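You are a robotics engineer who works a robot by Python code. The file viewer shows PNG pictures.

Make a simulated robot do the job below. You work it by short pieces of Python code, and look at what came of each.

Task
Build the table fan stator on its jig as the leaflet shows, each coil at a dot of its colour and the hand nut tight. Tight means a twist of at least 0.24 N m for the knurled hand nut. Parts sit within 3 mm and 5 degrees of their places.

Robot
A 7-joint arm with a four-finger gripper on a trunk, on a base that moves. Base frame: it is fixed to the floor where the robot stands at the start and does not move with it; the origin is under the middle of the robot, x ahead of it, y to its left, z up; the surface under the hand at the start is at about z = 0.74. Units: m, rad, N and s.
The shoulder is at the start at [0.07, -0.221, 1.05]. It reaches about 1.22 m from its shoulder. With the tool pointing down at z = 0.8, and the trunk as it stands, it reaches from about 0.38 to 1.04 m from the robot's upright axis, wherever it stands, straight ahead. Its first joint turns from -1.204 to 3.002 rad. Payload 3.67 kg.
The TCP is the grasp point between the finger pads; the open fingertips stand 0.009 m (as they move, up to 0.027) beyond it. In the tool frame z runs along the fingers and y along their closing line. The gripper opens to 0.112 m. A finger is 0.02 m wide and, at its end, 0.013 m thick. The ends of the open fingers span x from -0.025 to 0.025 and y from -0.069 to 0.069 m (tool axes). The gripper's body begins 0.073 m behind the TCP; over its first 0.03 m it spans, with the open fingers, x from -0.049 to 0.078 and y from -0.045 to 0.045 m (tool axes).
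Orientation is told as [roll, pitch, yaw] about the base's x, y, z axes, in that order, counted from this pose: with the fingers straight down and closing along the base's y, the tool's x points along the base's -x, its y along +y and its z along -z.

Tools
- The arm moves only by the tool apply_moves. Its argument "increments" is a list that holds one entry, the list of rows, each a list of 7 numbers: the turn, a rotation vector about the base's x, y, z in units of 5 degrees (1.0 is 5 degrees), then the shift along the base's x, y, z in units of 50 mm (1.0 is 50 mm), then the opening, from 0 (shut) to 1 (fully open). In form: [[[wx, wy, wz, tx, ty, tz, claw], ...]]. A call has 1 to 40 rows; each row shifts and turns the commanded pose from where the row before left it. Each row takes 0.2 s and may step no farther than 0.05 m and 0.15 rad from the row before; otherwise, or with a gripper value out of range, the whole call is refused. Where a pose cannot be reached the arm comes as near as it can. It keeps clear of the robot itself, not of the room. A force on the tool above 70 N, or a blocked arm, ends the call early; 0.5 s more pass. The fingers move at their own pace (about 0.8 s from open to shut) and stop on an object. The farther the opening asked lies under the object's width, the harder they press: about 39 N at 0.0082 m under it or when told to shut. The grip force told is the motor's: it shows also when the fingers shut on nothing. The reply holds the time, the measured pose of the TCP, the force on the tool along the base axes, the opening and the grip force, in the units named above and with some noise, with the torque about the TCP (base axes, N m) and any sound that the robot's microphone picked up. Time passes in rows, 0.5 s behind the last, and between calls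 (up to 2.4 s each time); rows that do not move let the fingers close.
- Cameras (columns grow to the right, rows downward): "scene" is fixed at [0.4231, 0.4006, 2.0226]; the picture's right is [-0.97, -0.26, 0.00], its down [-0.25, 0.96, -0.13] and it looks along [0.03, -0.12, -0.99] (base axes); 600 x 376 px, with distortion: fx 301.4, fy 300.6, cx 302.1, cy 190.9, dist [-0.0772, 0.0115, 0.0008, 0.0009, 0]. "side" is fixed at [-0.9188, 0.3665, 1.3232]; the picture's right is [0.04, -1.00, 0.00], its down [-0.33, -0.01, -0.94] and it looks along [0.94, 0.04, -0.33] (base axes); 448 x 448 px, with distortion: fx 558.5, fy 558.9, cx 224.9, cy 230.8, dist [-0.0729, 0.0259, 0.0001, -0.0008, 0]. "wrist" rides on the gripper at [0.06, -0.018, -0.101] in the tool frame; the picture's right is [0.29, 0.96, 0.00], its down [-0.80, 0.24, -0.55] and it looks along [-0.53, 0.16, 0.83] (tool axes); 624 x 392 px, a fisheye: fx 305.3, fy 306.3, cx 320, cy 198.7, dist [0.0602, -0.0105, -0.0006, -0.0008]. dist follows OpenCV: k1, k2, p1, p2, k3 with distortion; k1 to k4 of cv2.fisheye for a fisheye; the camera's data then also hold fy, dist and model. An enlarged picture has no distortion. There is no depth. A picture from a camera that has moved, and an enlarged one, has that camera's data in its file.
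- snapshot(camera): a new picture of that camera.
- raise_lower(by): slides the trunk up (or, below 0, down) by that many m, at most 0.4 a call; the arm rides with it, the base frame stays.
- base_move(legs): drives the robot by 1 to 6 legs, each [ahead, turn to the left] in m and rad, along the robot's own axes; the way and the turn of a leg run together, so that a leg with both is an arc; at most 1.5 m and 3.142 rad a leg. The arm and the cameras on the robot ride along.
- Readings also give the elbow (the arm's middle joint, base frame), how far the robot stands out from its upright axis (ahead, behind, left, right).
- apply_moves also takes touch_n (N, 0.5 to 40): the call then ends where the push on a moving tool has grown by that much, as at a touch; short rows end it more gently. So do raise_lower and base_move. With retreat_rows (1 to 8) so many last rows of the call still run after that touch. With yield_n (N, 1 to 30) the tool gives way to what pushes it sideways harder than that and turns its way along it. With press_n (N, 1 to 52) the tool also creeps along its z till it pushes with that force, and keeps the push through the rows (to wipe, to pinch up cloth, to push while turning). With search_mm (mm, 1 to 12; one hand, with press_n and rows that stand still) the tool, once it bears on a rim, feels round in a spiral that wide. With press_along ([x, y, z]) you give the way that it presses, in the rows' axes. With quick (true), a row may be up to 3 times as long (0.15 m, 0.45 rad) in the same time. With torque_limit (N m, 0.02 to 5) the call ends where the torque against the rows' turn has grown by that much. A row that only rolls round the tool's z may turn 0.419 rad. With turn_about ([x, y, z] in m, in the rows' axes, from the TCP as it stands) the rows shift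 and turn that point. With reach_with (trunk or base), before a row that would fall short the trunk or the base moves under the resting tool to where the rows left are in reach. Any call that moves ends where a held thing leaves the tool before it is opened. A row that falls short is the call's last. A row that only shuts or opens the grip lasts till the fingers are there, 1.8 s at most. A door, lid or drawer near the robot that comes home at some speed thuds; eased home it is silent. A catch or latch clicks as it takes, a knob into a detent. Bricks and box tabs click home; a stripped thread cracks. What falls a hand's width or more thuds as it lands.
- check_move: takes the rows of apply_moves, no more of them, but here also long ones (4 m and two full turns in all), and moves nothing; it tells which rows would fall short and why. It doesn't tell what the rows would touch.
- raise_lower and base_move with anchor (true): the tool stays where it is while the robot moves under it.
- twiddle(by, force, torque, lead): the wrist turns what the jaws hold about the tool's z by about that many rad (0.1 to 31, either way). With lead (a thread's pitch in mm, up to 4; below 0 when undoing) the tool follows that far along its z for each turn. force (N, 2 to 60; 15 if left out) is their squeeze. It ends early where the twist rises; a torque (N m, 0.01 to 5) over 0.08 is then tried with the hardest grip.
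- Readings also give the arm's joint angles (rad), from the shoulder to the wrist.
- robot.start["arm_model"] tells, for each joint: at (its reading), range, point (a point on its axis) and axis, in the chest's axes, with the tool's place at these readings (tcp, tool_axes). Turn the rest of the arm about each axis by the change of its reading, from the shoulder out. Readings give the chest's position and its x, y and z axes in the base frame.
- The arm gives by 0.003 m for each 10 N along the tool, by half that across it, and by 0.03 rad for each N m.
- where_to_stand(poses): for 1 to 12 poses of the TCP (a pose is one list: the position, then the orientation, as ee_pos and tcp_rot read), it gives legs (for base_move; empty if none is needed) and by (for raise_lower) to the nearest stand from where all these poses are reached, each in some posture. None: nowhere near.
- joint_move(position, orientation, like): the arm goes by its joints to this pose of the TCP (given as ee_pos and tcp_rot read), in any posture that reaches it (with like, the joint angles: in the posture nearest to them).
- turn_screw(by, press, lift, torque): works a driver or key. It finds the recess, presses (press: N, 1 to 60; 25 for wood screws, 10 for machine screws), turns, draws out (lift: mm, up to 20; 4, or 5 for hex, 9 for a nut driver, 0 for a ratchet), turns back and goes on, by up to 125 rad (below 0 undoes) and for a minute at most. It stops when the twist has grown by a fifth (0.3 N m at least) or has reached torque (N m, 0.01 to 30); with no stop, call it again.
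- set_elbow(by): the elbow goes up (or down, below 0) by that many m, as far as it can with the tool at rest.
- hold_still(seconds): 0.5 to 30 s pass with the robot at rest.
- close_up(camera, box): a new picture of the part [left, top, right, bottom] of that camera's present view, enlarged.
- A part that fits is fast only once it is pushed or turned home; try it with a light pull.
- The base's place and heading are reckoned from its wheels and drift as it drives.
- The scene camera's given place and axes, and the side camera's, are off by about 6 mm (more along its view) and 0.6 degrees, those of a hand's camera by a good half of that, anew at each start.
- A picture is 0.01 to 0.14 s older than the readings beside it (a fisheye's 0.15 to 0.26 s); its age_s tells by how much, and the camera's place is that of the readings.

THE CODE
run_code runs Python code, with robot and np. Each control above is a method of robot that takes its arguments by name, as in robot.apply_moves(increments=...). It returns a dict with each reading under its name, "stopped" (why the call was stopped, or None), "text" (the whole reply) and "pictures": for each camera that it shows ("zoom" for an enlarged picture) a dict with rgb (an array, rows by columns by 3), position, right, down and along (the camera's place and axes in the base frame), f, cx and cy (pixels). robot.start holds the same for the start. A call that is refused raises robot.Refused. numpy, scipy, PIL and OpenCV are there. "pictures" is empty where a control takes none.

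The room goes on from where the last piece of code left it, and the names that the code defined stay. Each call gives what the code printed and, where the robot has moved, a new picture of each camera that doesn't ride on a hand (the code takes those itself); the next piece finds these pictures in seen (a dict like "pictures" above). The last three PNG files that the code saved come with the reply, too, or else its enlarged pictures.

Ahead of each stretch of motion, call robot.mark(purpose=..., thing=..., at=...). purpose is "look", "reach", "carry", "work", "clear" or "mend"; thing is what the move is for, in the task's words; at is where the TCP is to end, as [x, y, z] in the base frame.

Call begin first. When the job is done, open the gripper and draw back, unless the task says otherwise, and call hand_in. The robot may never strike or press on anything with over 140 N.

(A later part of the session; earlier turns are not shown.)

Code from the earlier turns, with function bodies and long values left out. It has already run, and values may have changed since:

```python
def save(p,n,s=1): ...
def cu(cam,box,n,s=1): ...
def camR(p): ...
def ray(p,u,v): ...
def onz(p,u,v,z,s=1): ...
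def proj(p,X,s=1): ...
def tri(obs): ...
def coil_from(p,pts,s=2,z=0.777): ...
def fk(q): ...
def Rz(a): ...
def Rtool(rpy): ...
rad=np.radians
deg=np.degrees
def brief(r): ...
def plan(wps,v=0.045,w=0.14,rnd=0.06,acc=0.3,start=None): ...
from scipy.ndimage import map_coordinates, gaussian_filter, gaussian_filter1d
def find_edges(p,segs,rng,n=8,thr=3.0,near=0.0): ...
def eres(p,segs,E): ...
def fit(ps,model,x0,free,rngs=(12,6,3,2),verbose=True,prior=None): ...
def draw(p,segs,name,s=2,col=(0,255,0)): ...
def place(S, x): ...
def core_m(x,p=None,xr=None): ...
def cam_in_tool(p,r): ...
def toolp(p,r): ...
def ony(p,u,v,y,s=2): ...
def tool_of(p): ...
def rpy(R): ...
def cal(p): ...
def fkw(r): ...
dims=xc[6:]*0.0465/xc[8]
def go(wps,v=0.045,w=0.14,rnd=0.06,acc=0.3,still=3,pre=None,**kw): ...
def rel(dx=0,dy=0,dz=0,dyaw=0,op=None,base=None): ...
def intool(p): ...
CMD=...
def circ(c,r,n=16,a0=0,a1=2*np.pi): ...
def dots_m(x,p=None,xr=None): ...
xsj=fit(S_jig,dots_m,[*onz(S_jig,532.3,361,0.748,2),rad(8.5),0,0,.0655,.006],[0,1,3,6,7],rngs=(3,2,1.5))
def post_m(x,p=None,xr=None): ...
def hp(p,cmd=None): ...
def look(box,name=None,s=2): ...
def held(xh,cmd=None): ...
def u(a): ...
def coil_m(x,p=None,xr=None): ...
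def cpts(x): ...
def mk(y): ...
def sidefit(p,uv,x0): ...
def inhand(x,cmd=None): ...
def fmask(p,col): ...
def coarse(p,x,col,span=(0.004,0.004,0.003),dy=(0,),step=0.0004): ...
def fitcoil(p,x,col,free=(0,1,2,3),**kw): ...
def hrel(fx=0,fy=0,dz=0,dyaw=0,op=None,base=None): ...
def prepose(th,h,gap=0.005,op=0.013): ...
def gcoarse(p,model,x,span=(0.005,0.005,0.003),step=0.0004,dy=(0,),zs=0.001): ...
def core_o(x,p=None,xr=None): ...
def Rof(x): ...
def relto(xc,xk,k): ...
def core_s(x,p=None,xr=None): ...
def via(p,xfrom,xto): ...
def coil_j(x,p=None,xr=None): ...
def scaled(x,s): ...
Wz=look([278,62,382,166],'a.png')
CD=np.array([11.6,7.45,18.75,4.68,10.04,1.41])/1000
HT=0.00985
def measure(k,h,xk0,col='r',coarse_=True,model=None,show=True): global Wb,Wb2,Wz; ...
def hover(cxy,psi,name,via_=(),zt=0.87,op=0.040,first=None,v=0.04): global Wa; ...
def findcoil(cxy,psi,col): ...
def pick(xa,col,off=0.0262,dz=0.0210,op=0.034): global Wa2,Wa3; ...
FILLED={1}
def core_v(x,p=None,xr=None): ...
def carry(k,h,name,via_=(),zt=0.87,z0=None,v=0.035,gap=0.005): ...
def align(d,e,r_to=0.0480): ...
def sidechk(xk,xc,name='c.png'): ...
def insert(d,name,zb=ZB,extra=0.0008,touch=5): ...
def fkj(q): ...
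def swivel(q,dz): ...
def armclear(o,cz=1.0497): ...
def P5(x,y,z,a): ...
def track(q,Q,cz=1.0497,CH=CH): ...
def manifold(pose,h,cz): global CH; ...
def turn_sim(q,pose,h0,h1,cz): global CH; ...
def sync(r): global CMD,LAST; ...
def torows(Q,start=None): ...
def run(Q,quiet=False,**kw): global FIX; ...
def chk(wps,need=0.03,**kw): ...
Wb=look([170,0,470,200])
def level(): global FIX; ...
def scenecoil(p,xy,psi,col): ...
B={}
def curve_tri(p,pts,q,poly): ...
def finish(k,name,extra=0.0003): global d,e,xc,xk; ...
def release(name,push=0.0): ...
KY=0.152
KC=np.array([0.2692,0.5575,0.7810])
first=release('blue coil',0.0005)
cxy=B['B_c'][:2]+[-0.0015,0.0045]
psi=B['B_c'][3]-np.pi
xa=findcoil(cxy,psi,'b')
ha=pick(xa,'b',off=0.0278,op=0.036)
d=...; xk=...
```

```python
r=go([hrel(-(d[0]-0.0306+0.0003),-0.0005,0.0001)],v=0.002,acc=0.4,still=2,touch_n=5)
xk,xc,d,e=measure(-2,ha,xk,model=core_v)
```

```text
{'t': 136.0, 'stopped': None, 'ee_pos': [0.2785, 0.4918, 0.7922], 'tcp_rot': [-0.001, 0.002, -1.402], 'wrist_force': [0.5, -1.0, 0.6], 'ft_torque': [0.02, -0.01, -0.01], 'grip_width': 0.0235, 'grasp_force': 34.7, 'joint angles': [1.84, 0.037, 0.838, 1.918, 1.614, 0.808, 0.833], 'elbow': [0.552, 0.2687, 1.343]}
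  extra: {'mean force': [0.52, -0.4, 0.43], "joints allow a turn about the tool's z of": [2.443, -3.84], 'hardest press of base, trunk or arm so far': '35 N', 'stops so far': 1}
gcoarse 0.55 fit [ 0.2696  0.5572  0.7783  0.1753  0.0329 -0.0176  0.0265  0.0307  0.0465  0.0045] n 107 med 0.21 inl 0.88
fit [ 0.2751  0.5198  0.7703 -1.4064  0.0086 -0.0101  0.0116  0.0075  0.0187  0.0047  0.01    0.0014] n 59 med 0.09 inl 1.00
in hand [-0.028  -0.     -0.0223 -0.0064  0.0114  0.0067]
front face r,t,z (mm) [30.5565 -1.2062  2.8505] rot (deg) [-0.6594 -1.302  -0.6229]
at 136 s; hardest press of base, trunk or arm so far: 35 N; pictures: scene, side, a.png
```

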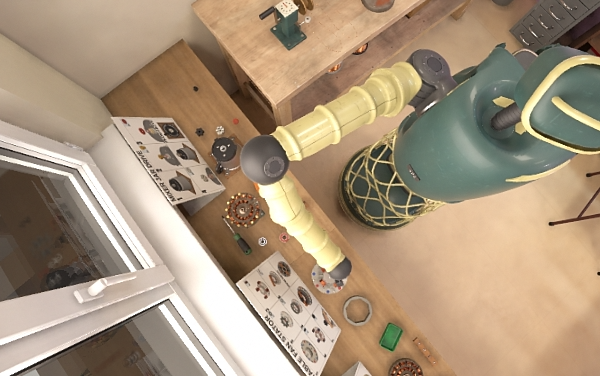

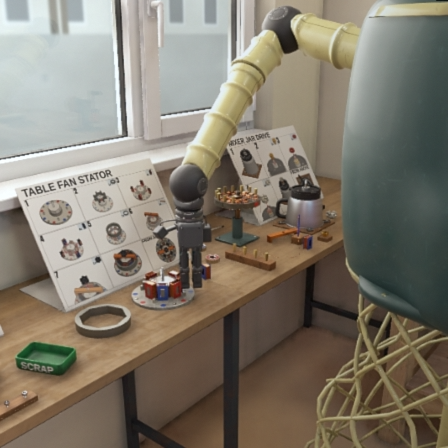

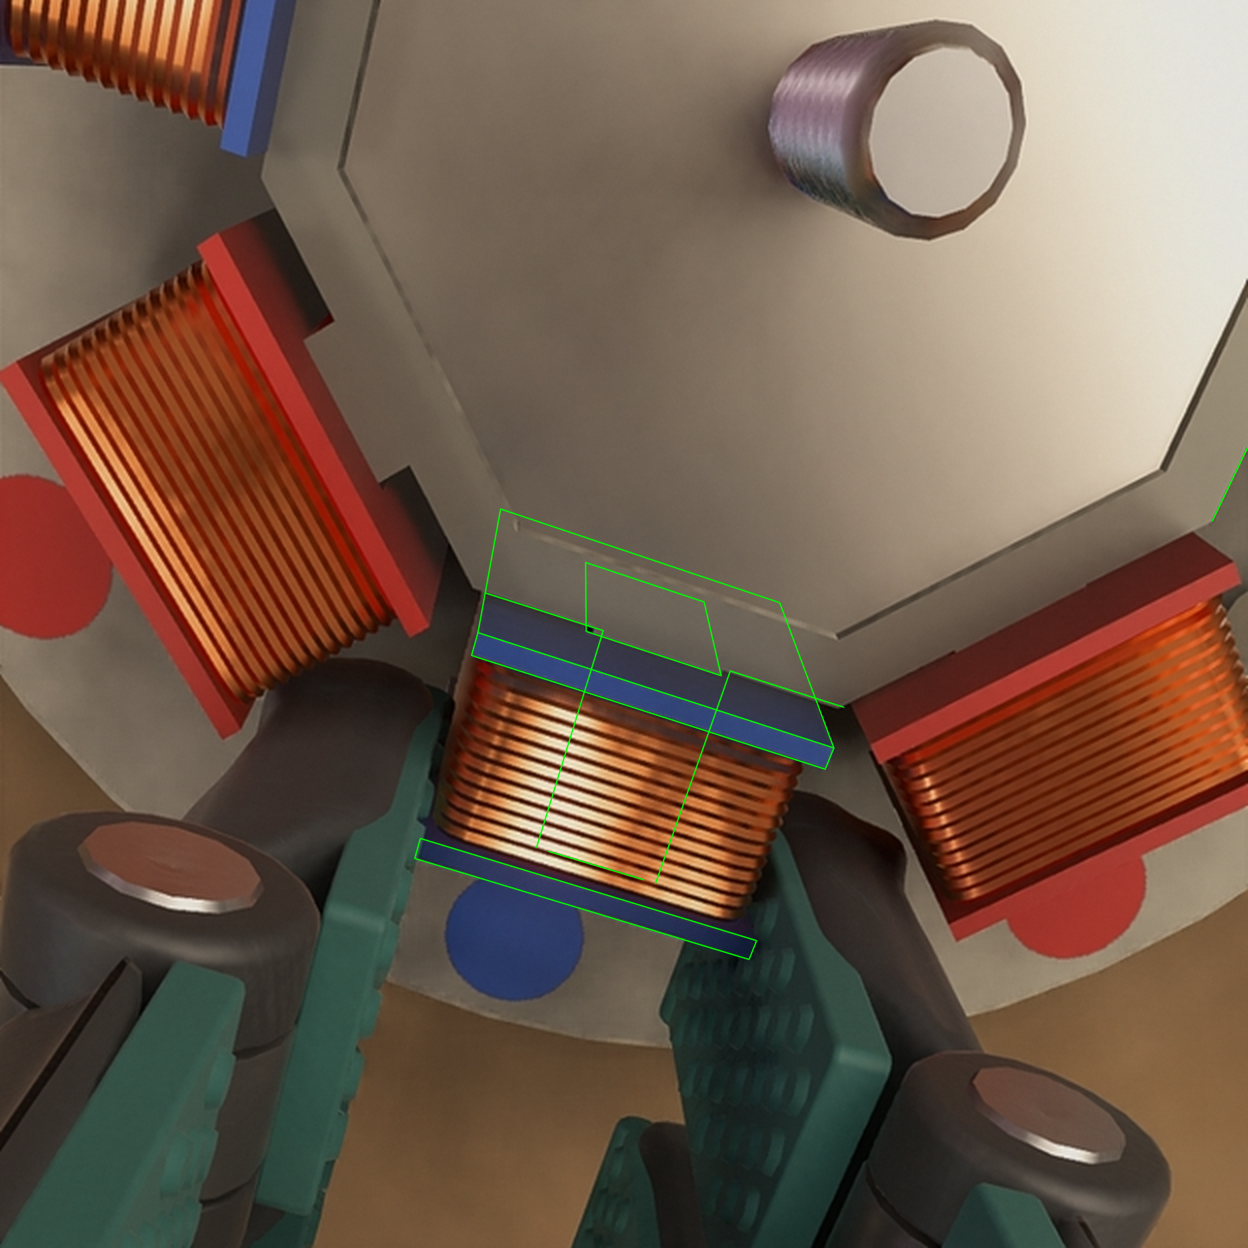

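```python
FILLED.add(-2); KY=0.165; KC=np.array([0.2692,0.5573,0.7803])
def jig_m(x,p=None,xr=None):
    S=[circ(Rz(k*np.pi/4)@[xsj[6],0,-0.0322],0.00625,16) for k in range(8)]
    return place(np.concatenate(S),x)
def ctop(x,p=None,xr=None): return coil_m(x)[[0,8,9,10,11,12,13,14,15]]
def survey(ps,xk,ks,name='a.png'):
    S=[];out={}
    for k in ks:
        def cm(y,p=None,xr=None):
            return place(ctop(np.r_[y[0]+CD[1],y[1],-HT-0.0002+y[2],y[3],0,0,CD])@Rz(k*np.pi/4).T,xk)
        best=None
        for r0 in np.arange(0.0300,0.036,0.0003):
            y=np.array([r0,0,0,0]); sc=0
            for p in ps:
                m=fmask(p,'r' if k%2 else 'b') if ('_m%d'%(k%2)) not in p else p['_m%d'%(k%2)]; p['_m%d'%(k%2)]=m
                sg=cm(y); P=np.vstack([np.linspace((sg[0,0]+sg[4,0])/2,(sg[0,1]+sg[4,1])/2,12),np.linspace((sg[1,0]+sg[3,0])/2,(sg[2,1]+sg[3,1])/2,12)]); uv=proj(p,P)
                P2=P+np.r_[np.ones(12),-np.ones(12)][:,None]*0.0028*u(xk[3]+k*np.pi/4); uv2=proj(p,P2)
                sc+=map_coordinates(m,[uv[:,1],uv[:,0]],order=1).sum()-map_coordinates(m,[uv2[:,1],uv2[:,0]],order=1).sum()
            if best is None or sc>best[0]: best=(sc,y)
        if best[0]<3: print(k,'not seen'); continue
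        y=fit(ps,cm,best[1],[0,1,3],rngs=(4,2,1.5),verbose=False); out[k]=y; S.append(cm(y)); print('coil',k,'r %.2f t %.2f yaw %.1f'%(y[0]*1000,y[1]*1000,deg(y[3])))
    if name: draw(ps[0],np.concatenate(S+[jig_m(xk)]),name)
    return out
robot.mark(purpose='clear',thing='blue coil',at=[CMD[0],CMD[1],0.82])
r=run(np.array([rel(op=0.0272)]))
th=KY-3*np.pi/4; t=KC+0.080*u(th); q=np.array([t[0],t[1],0.7935,th,0.014])
robot.mark(purpose='mend',thing='red coil',at=list(q[:3]-0.009*u(th)))
wp=[hrel(0.001,0,0.018),hrel(0.008,0,0.032),rel(dz=0.028,base=hrel(0.003,base=q)),q]
if chk(wp,v=0.015,rnd=0.015):
    r=go(wp,v=0.015,rnd=0.015)
    Wb=look([170,0,470,200]); Wb2=look([240,10,420,190],'b.png')
    xj=gcoarse(Wb,jig_m,np.r_[KC,0.152,0,0]); xj=fit([Wb,Wb2],jig_m,xj,[0,1,2,3],rngs=(5,3,2))
    S_=survey([Wb,Wb2],xj,[-4,-3,-2,-1]); print(CMD)
```

```text
{'t': 136.6, 'stopped': None, 'ee_pos': [0.2788, 0.4918, 0.7921], 'tcp_rot': [-0.001, 0.002, -1.402], 'wrist_force': [-1.3, -0.3, -0.4], 'ft_torque': [0.02, -0.01, -0.02], 'grip_width': 0.0269, 'grasp_force': 0.0, 'joint angles': [1.84, 0.038, 0.838, 1.918, 1.614, 0.808, 0.831], 'elbow': [0.553, 0.2697, 1.3448]}
  extra: {'mean force': [0.02, -0.23, 0.16], "joints allow a turn about the tool's z of": [2.443, -3.84], 'hardest press of base, trunk or arm so far': '35 N', 'stops so far': 1}
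12 rows: every row is in reach | winder clearance 0.323 elbow end [0.51   0.3053 1.3531] min z 1.35 max nd 0.55 lim [1.07 0.33 1.69 0.55 1.21 1.18 1.28]
{'t': 139.7, 'stopped': None, 'ee_pos': [0.2223, 0.4915, 0.795], 'tcp_rot': [-0.003, -0.001, -2.193], 'wrist_force': [-0.9, 0.5, -0.2], 'ft_torque': [-0.02, 0.0, 0.0], 'grip_width': 0.0141, 'grasp_force': 0.1, 'joint angles': [1.855, -0.061, 0.852, 1.93, 1.621, 0.789, 1.726], 'elbow': [0.5105, 0.3024, 1.354]}
  extra: {'mean force': [0.26, 0.31, -0.04], "joints allow a turn about the tool's z of": [1.222, -4.712], 'hardest press of base, trunk or arm so far': '35 N', 'stops so far': 1}
gcoarse 0.73 fit [0.2695 0.5585 0.7791 0.1603 0.     0.    ] n 169 med 0.16 inl 0.94
coil -4 r 30.70 t -11.70 yaw -1.3
coil -3 r 32.83 t -0.35 yaw -1.5
coil -2 r 30.76 t 1.13 yaw -0.8
coil -1 r 30.25 t -0.61 yaw -1.2
[ 0.2227  0.4922  0.7935 -2.1912  0.014 ]
at 140 s; hardest press of base, trunk or arm so far: 35 N; pictures: scene, side, b.png, a.png
```

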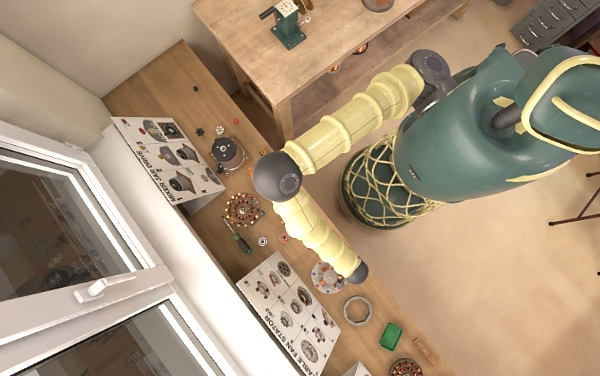

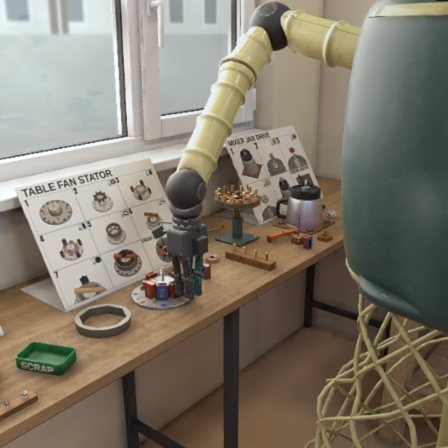

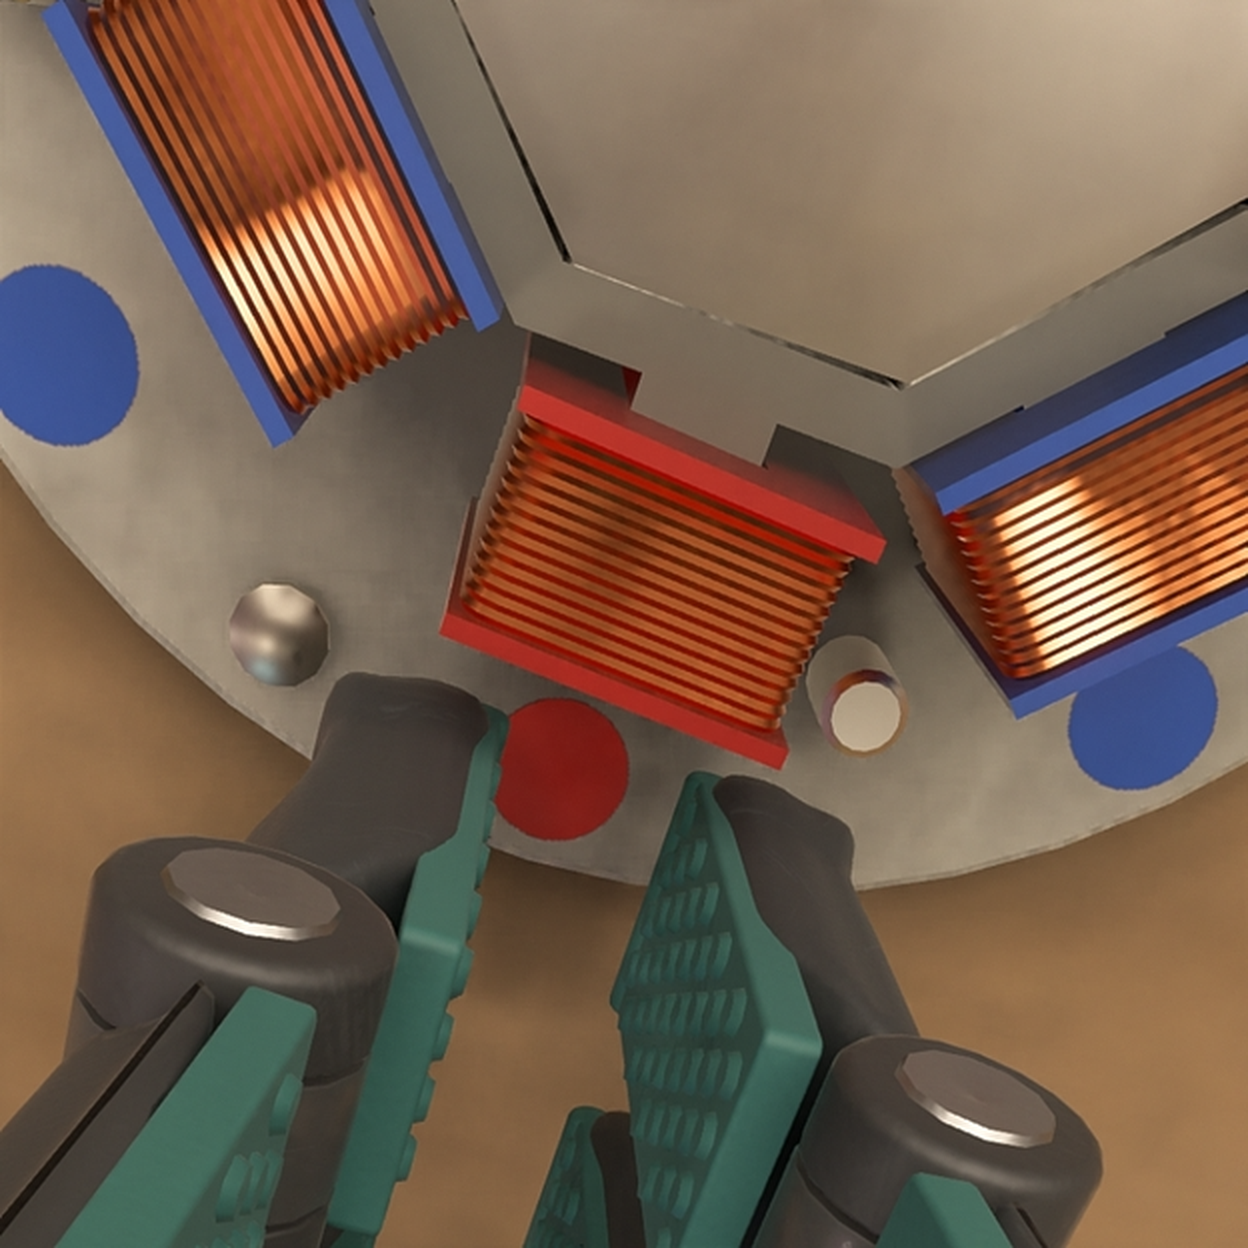

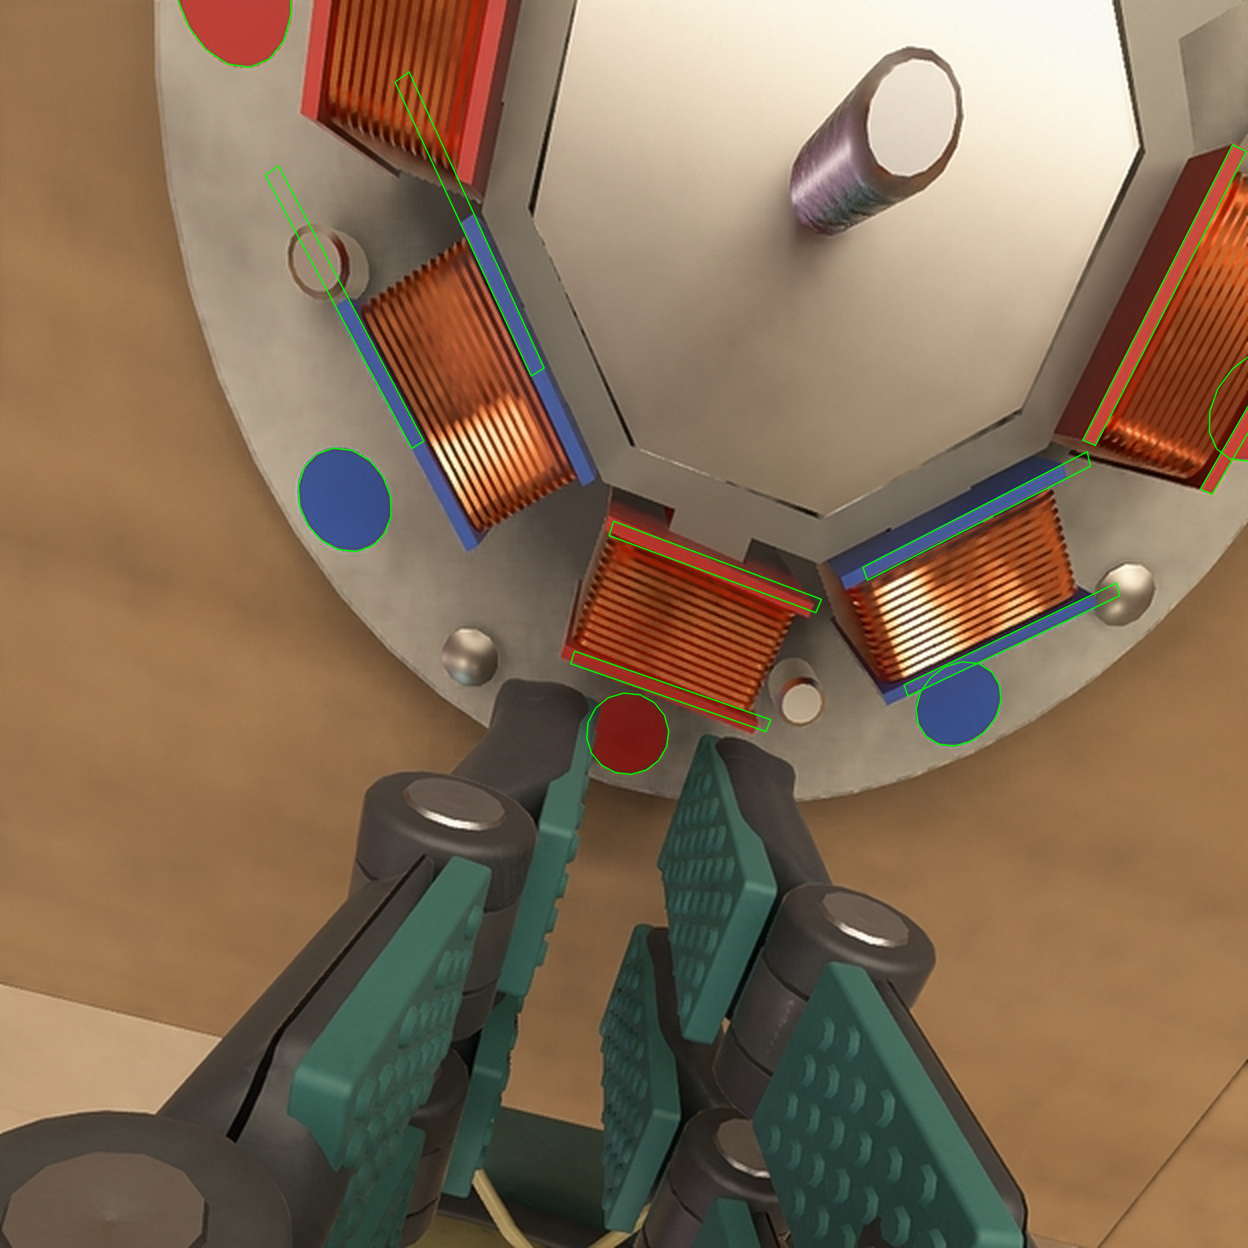

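```python
r=go([hrel(-0.005,-0.0010,-0.001),hrel(-0.0120,-0.0010,-0.001)],v=0.002,acc=0.5,still=2,touch_n=3)
Wb=look([170,0,470,200],'a.png'); Wb2=look([240,10,420,190],'b.png')
```

```text
{'t': 141.9, 'stopped': "stopped in row 9: the force on the tool changed by as much as was asked; the commanded pose now lies on the row's line, as far along as the tool got", 'ee_pos': [0.2277, 0.5003, 0.7931], 'tcp_rot': [-0.003, -0.001, -2.193], 'wrist_force': [-0.2, 0.0, -0.2], 'ft_torque': [-0.02, 0.0, -0.02], 'grip_width': 0.0141, 'grasp_force': 0.1, 'joint angles': [1.848, -0.058, 0.853, 1.908, 1.635, 0.794, 1.698], 'elbow': [0.5129, 0.3036, 1.3485]}
  extra: {"joints allow a turn about the tool's z of": [1.396, -4.712], 'hardest press of base, trunk or arm so far': '35 N', 'stops so far': 1, 'stopped in row 9': "the force on the tool changed by as much as was asked; the commanded pose now lies on the row's line, as far along as the tool got"}
at 142 s; hardest press of base, trunk or arm so far: 35 N; pictures: scene, side, a.png, b.png
```

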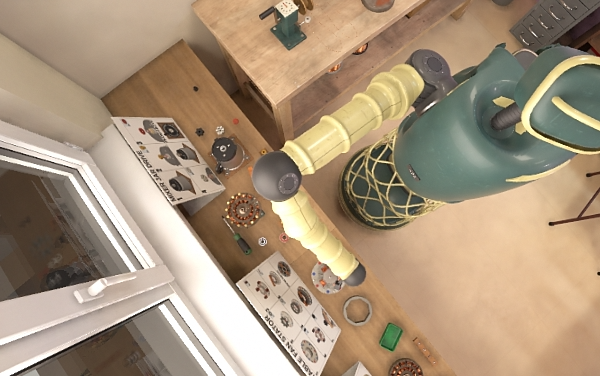

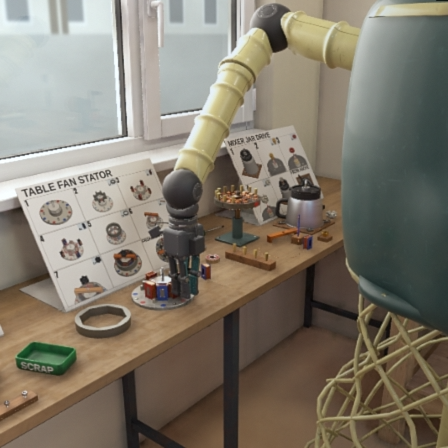

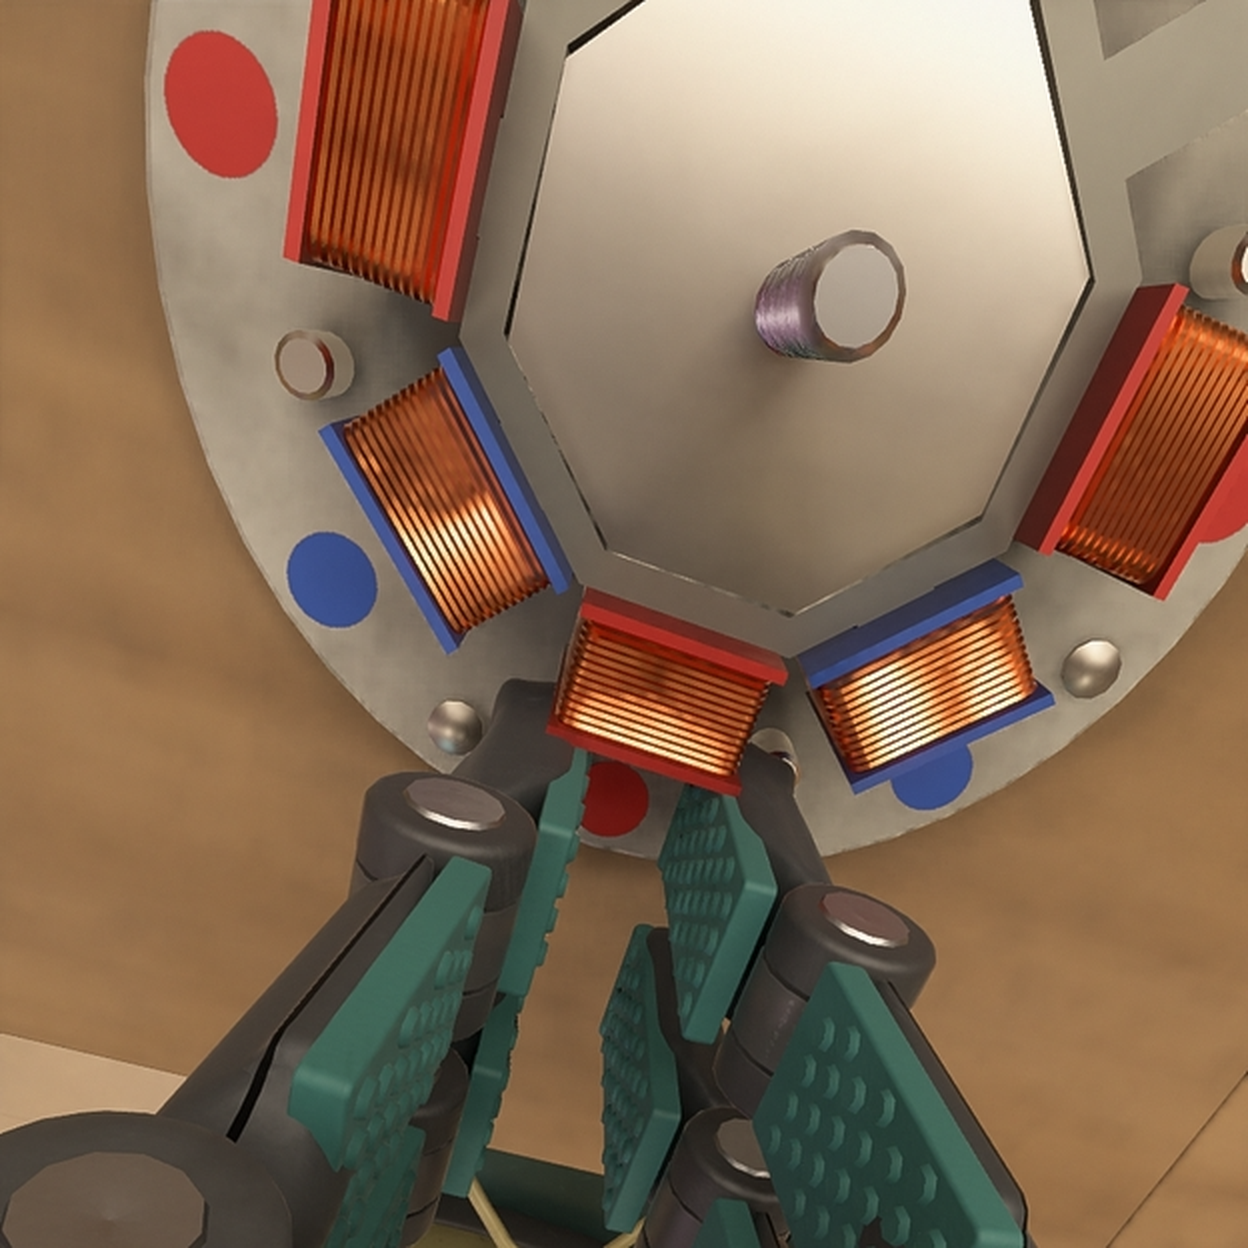

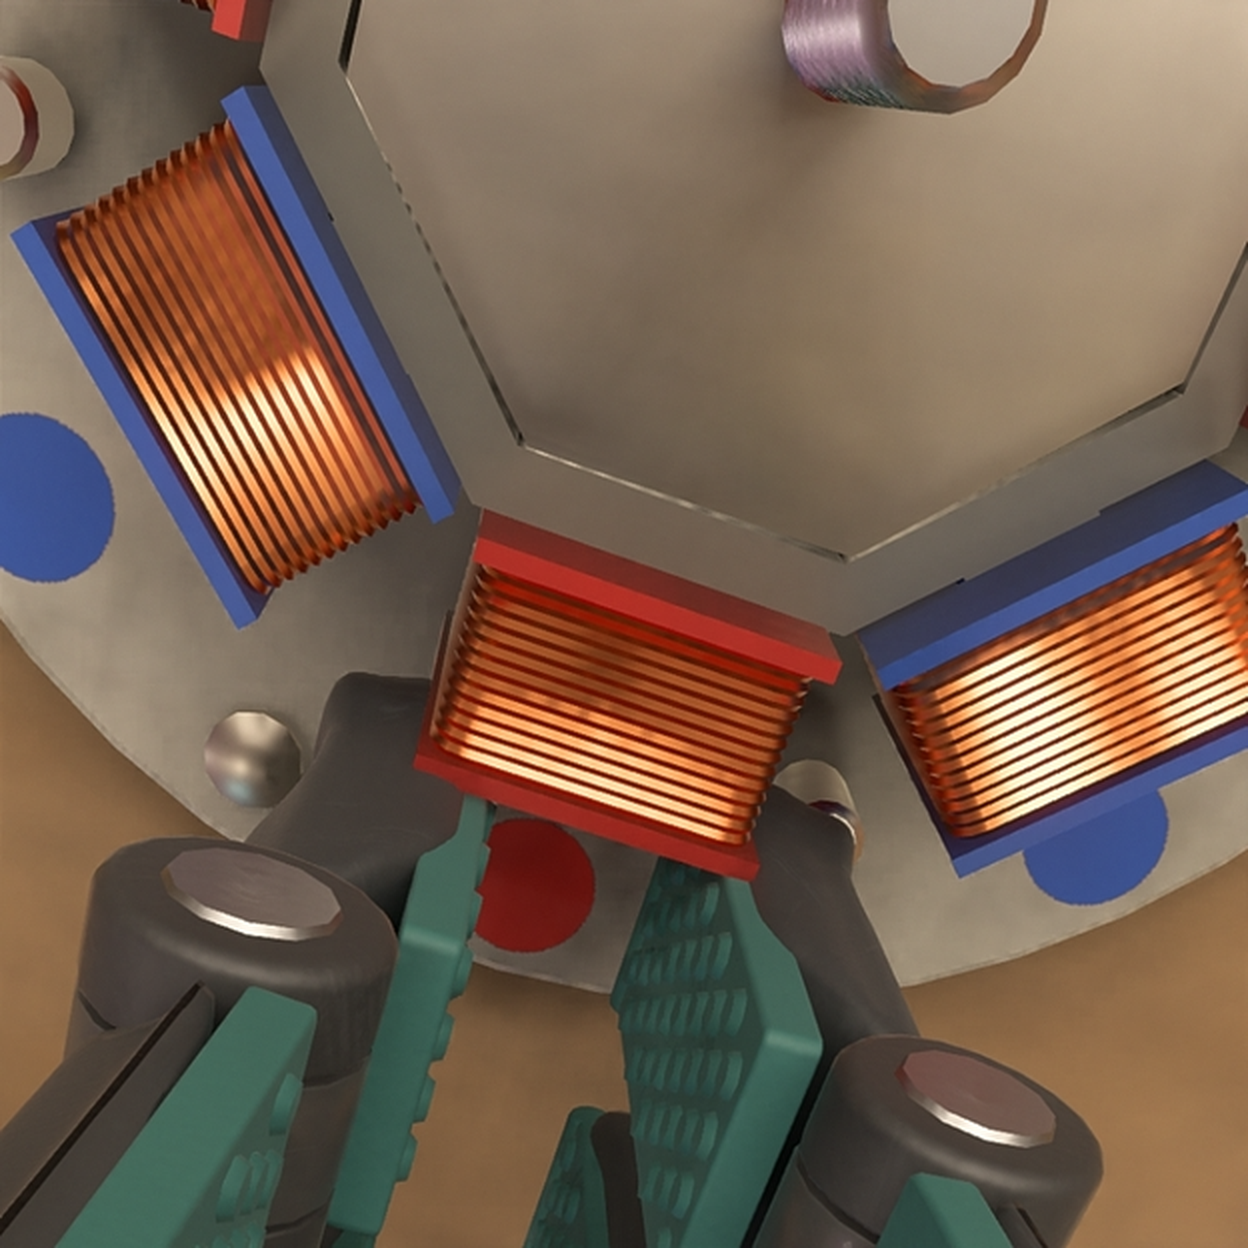

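```python
def core_i(x,p=None,xr=None):
    S=core_m(x); i=np.arange(len(S)); f=np.isin(i//6,[k%8 for k in FILLED]); return S[(i%6!=0)&(~f|(i%6<3))]
x=gcoarse(Wb,core_i,np.r_[KC,0.145,0,0,dims],dy=(-.01,0,.01),span=(.003,.003,.002)); x=fit([Wb,Wb2],core_i,x,[0,1,2,3],rngs=(3,2,1.5)); KY=x[3]
cxy=B['B_a'][:2]+[-0.0015,0.0035]; psi=B['B_a'][3]-np.pi
hover(cxy,psi,('red coil','blue coil'),first=[hrel(0.008,0,0.012),hrel(0.012,0,0.075,op=0.02)],op=0.037,v=0.042)
xa=findcoil(cxy,psi,'b')
Dj=cu('side',[250,190,330,270],'c.png',2)
```

```text
gcoarse 0.80 fit [0.2686 0.5583 0.7806 0.1381 0.     0.     0.0265 0.0307 0.0465 0.0045] n 144 med 0.10 inl 1.00
17 rows: every row is in reach | winder clearance 0.170 elbow end [ 0.6969 -0.1258  1.4111] min z 1.35 max nd 0.55 lim [0.71 0.34 1.65 0.2  1.16 1.17 1.3 ]
{'t': 146.0, 'stopped': None, 'ee_pos': [0.5871, 0.1622, 0.8209], 'tcp_rot': [0.001, -0.005, -2.274], 'wrist_force': [0.2, 0.2, 0.6], 'ft_torque': [0.0, 0.03, -0.01], 'grip_width': 0.0354, 'grasp_force': 0.1, 'joint angles': [2.182, 0.815, 0.304, 2.25, 1.417, 0.712, 1.176], 'elbow': [0.6963, -0.1291, 1.4112]}
  extra: {'mean force': [-0.17, 0.33, -0.05], "joints allow a turn about the tool's z of": [1.92, -6.283], 'hardest press of base, trunk or arm so far': '35 N', 'stops so far': 1}
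coarse 0.70 fit [ 0.5997  0.1862  0.7614 -2.2585  0.      0.      0.0116  0.0075  0.0187  0.0047  0.01    0.0014] n 99 med 0.10 inl 1.00
at 146 s; hardest press of base, trunk or arm so far: 35 N; pictures: scene, side, b.png, a.png, c.png
```

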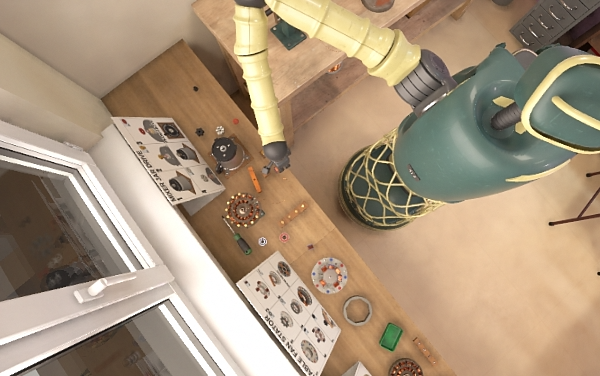

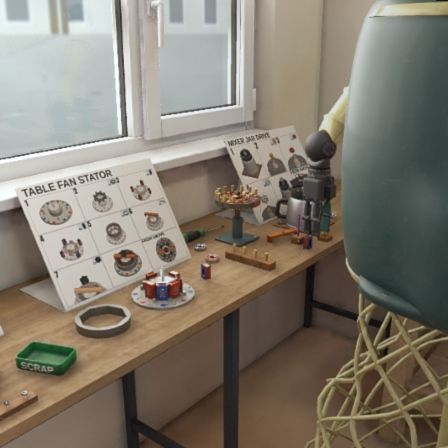

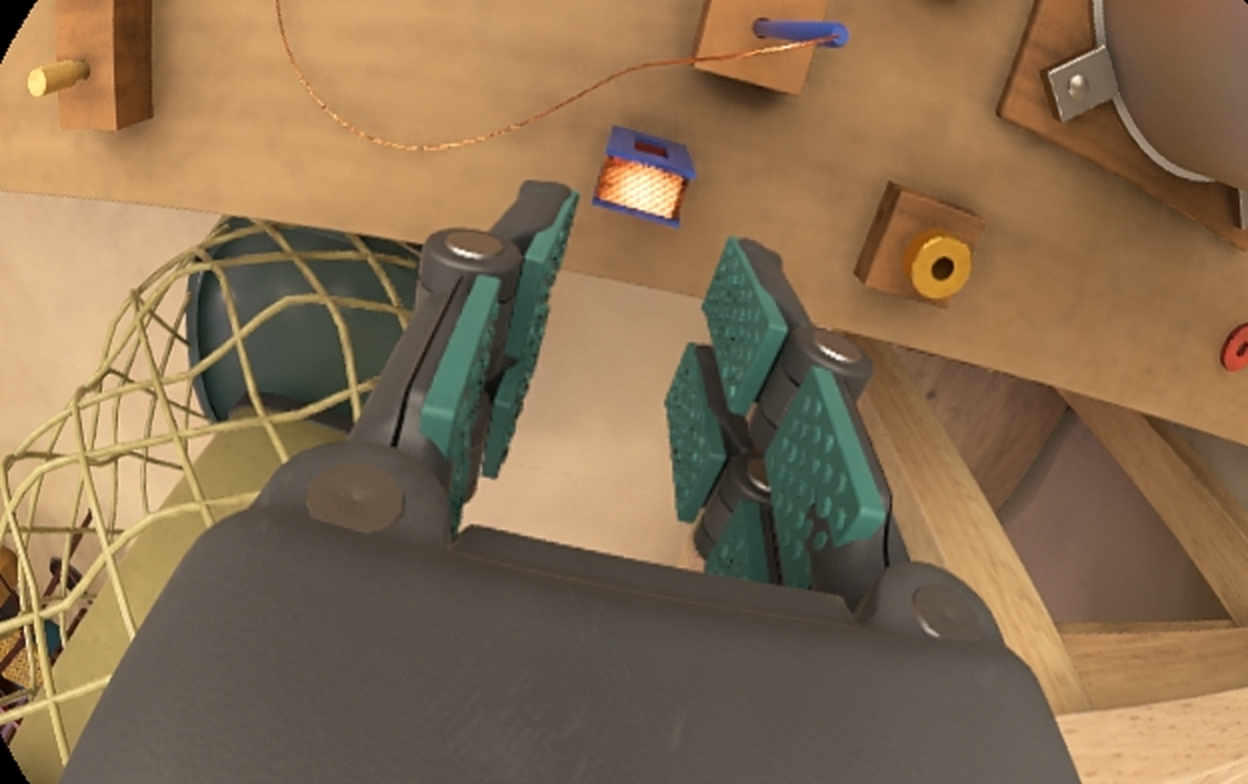

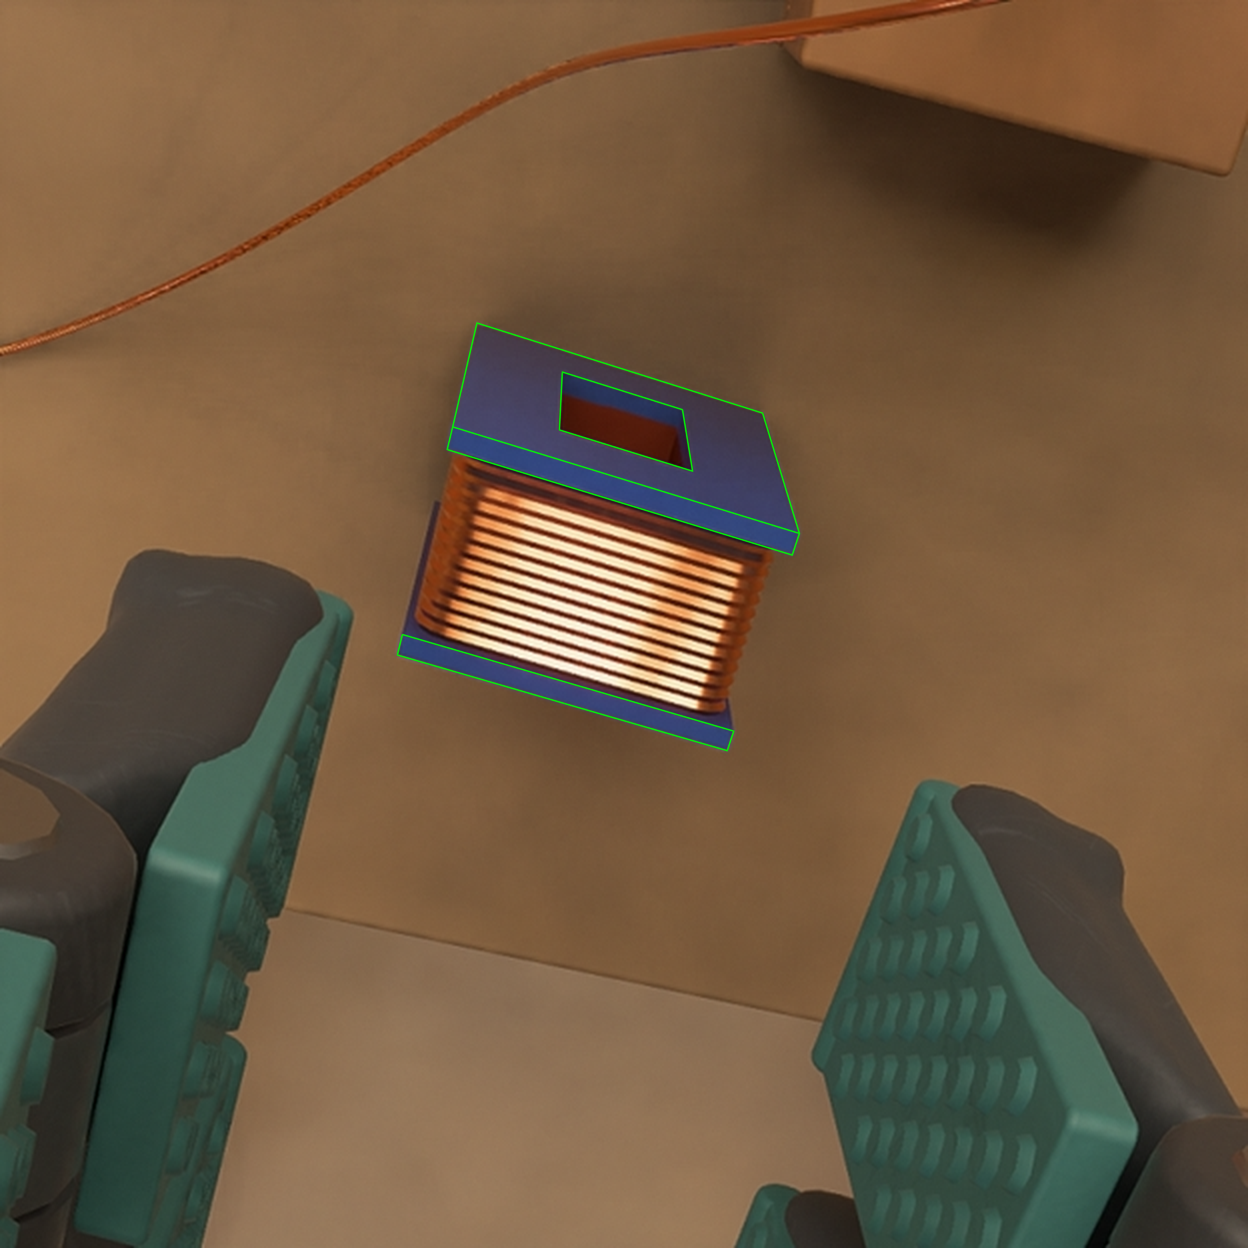

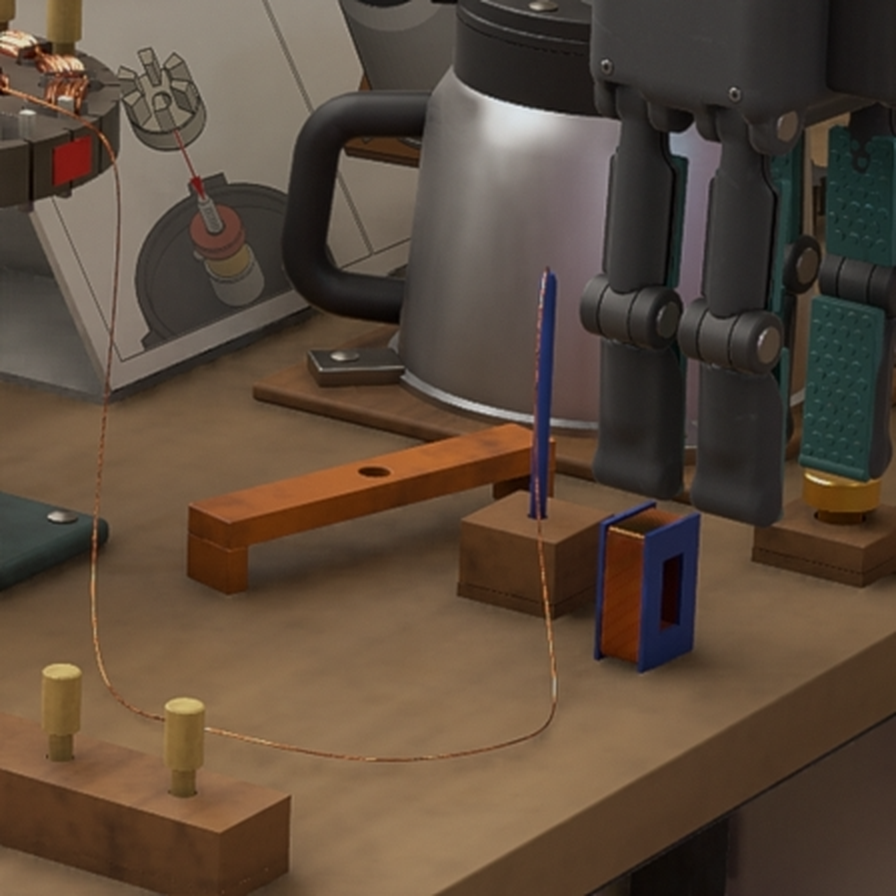

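```python
def measure(k,h,xk0,coarse_=True,model=None,show=True):
    global Wb,Wb2,Wz
    model=core_i
    Wb=look([170,0,470,200]); Wb2=look([240,10,420,190]); Wz=look([278,58,382,162])
    x0=np.array(xk0); x0[4:6]=0
    xk=gcoarse(Wb,core_v,x0,span=(0.005,0.005,0.003) if coarse_ else (0.0024,0.0024,0.002),dy=(-.015,0,.015) if coarse_ else (0,))
    def both(x,p=None,xr=None):
        j=np.r_[x[0]+x[10],x[1]+x[11],x[2],x[3]+x[12],x[4],x[5]]; return np.concatenate([core_v(x),jig_m(j)])
    xk=fit([Wb,Wb2],core_v,xk,[0,1,2,3],rngs=(4,2),verbose=False)
    xj=fit([Wb,Wb2],jig_m,np.r_[xk[:3],0.155,0,0],[0,1,3],rngs=(8,5,3),verbose=False)
    x=fit([Wb,Wb2],both,np.r_[xk,xj[:2]-xk[:2],xj[3]-xk[3]],[0,1,2,3,4,5,10,11,12],rngs=(3,2,1.5)); 
    x2=fit([Wb,Wb2],core_v,x[:10],range(6),rngs=(2,1.5),verbose=False); xk=x[:10]
    xc=fit([Wz],coil_m,held(h),range(6),rngs=(6,3,2,1.5),verbose=False); print('in hand',inhand(xc)[:6])
    print('core only:',end=' '); relto(xc,x2,k); d,e=relto(xc,xk,k)
    if show: draw(Wb2,np.concatenate([both(x),coil_m(xc)]),'a.png')
    return xk,xc,d,e
KC=np.array([0.2690,0.5578,0.7808])
ha=pick(xa,'b',off=0.0280,op=0.037)
if ha is not None and abs(ha[3])<0.03:
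    r=carry(0,ha,'blue coil',zt=0.87,v=0.04,gap=0.0045)
    if r and not r['stopped']:
        xk,xc,d,e=measure(0,ha,np.r_[KC,KY,0,0,dims]); print(CMD); draw(Wb,core_v(xk),'b.png')
```

```text
{'t': 147.5, 'stopped': None, 'ee_pos': [0.5826, 0.1658, 0.782], 'tcp_rot': [-0.003, -0.007, -2.266], 'wrist_force': [0.3, 0.3, 0.1], 'ft_torque': [-0.01, 0.01, -0.02], 'grip_width': 0.0354, 'grasp_force': 0.1, 'joint angles': [2.086, 0.792, 0.321, 2.217, 1.333, 0.679, 1.236], 'elbow': [0.7062, -0.1007, 1.3827]}
  extra: {'mean force': [0.39, -0.15, -0.43], "joints allow a turn about the tool's z of": [1.92, -6.283], 'hardest press of base, trunk or arm so far': '35 N', 'stops so far': 1}
coarse 0.85 fit [ 0.5997  0.1846  0.7604 -2.254   0.      0.      0.0116  0.0075  0.0187  0.0047  0.01    0.0014] n 106 med 0.10 inl 0.98
[-0.0267  0.001  -0.022   0.0045  0.      0.    ]
{'t': 148.4, 'stopped': None, 'ee_pos': [0.5827, 0.1624, 0.7823], 'tcp_rot': [-0.003, -0.007, -2.257], 'wrist_force': [0.0, 0.1, 0.4], 'ft_torque': [0.01, -0.01, 0.03], 'grip_width': 0.0236, 'grasp_force': 37.2, 'joint angles': [2.091, 0.796, 0.316, 2.22, 1.33, 0.677, 1.227], 'elbow': [0.7087, -0.1037, 1.3837]}
  extra: {'mean force': [0.27, -0.3, 0.33], "joints allow a turn about the tool's z of": [1.92, -6.283], 'hardest press of base, trunk or arm so far': '35 N', 'stops so far': 1}
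coarse 0.94 fit [ 0.5995  0.1848  0.7597 -2.2738 -0.0005  0.0002  0.0116  0.0075  0.0187  0.0047  0.01    0.0014] n 109 med 0.07 inl 0.97
held [-0.0281 -0.0002 -0.0227 -0.0153  0.0002 -0.0005]
24 rows: every row is in reach | winder clearance 0.160 elbow end [0.5729 0.2616 1.3135] min z 1.31 max nd 0.55 lim [0.7  0.48 1.64 0.22 1.06 1.07 1.77]
{'t': 153.9, 'stopped': None, 'ee_pos': [0.3557, 0.5691, 0.7936], 'tcp_rot': [-0.004, 0.003, 0.151], 'wrist_force': [0.2, 0.0, 0.1], 'ft_torque': [0.0, -0.01, -0.01], 'grip_width': 0.0236, 'grasp_force': 36.8, 'joint angles': [1.77, 0.091, 0.888, 1.689, 1.733, 0.897, -1.011], 'elbow': [0.5776, 0.2615, 1.3093]}
  extra: {'mean force': [0.46, 0.13, -0.69], "joints allow a turn about the tool's z of": [4.538, -1.92], 'hardest press of base, trunk or arm so far': '35 N', 'stops so far': 1}
gcoarse 0.73 fit [ 0.2677  0.559   0.7809  0.1371 -0.0056  0.0021  0.0265  0.0307  0.0465  0.0045 -0.0001  0.0004  0.02  ] n 235 med 0.11 inl 0.94
in hand [-0.0282 -0.0001 -0.0226 -0.015   0.004   0.0067]
core only: front face r,t,z (mm) [52.0311 -1.0893  0.7275] rot (deg) [ 0.8499 -0.1357  0.0746]
front face r,t,z (mm) [51.9736 -1.1406  0.6435] rot (deg) [0.5232 0.2287 0.075 ]
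[0.3546 0.5704 0.794  0.1534 0.013 ]
at 154 s; hardest press of base, trunk or arm so far: 35 N; pictures: scene, side, a.png, b.png
```

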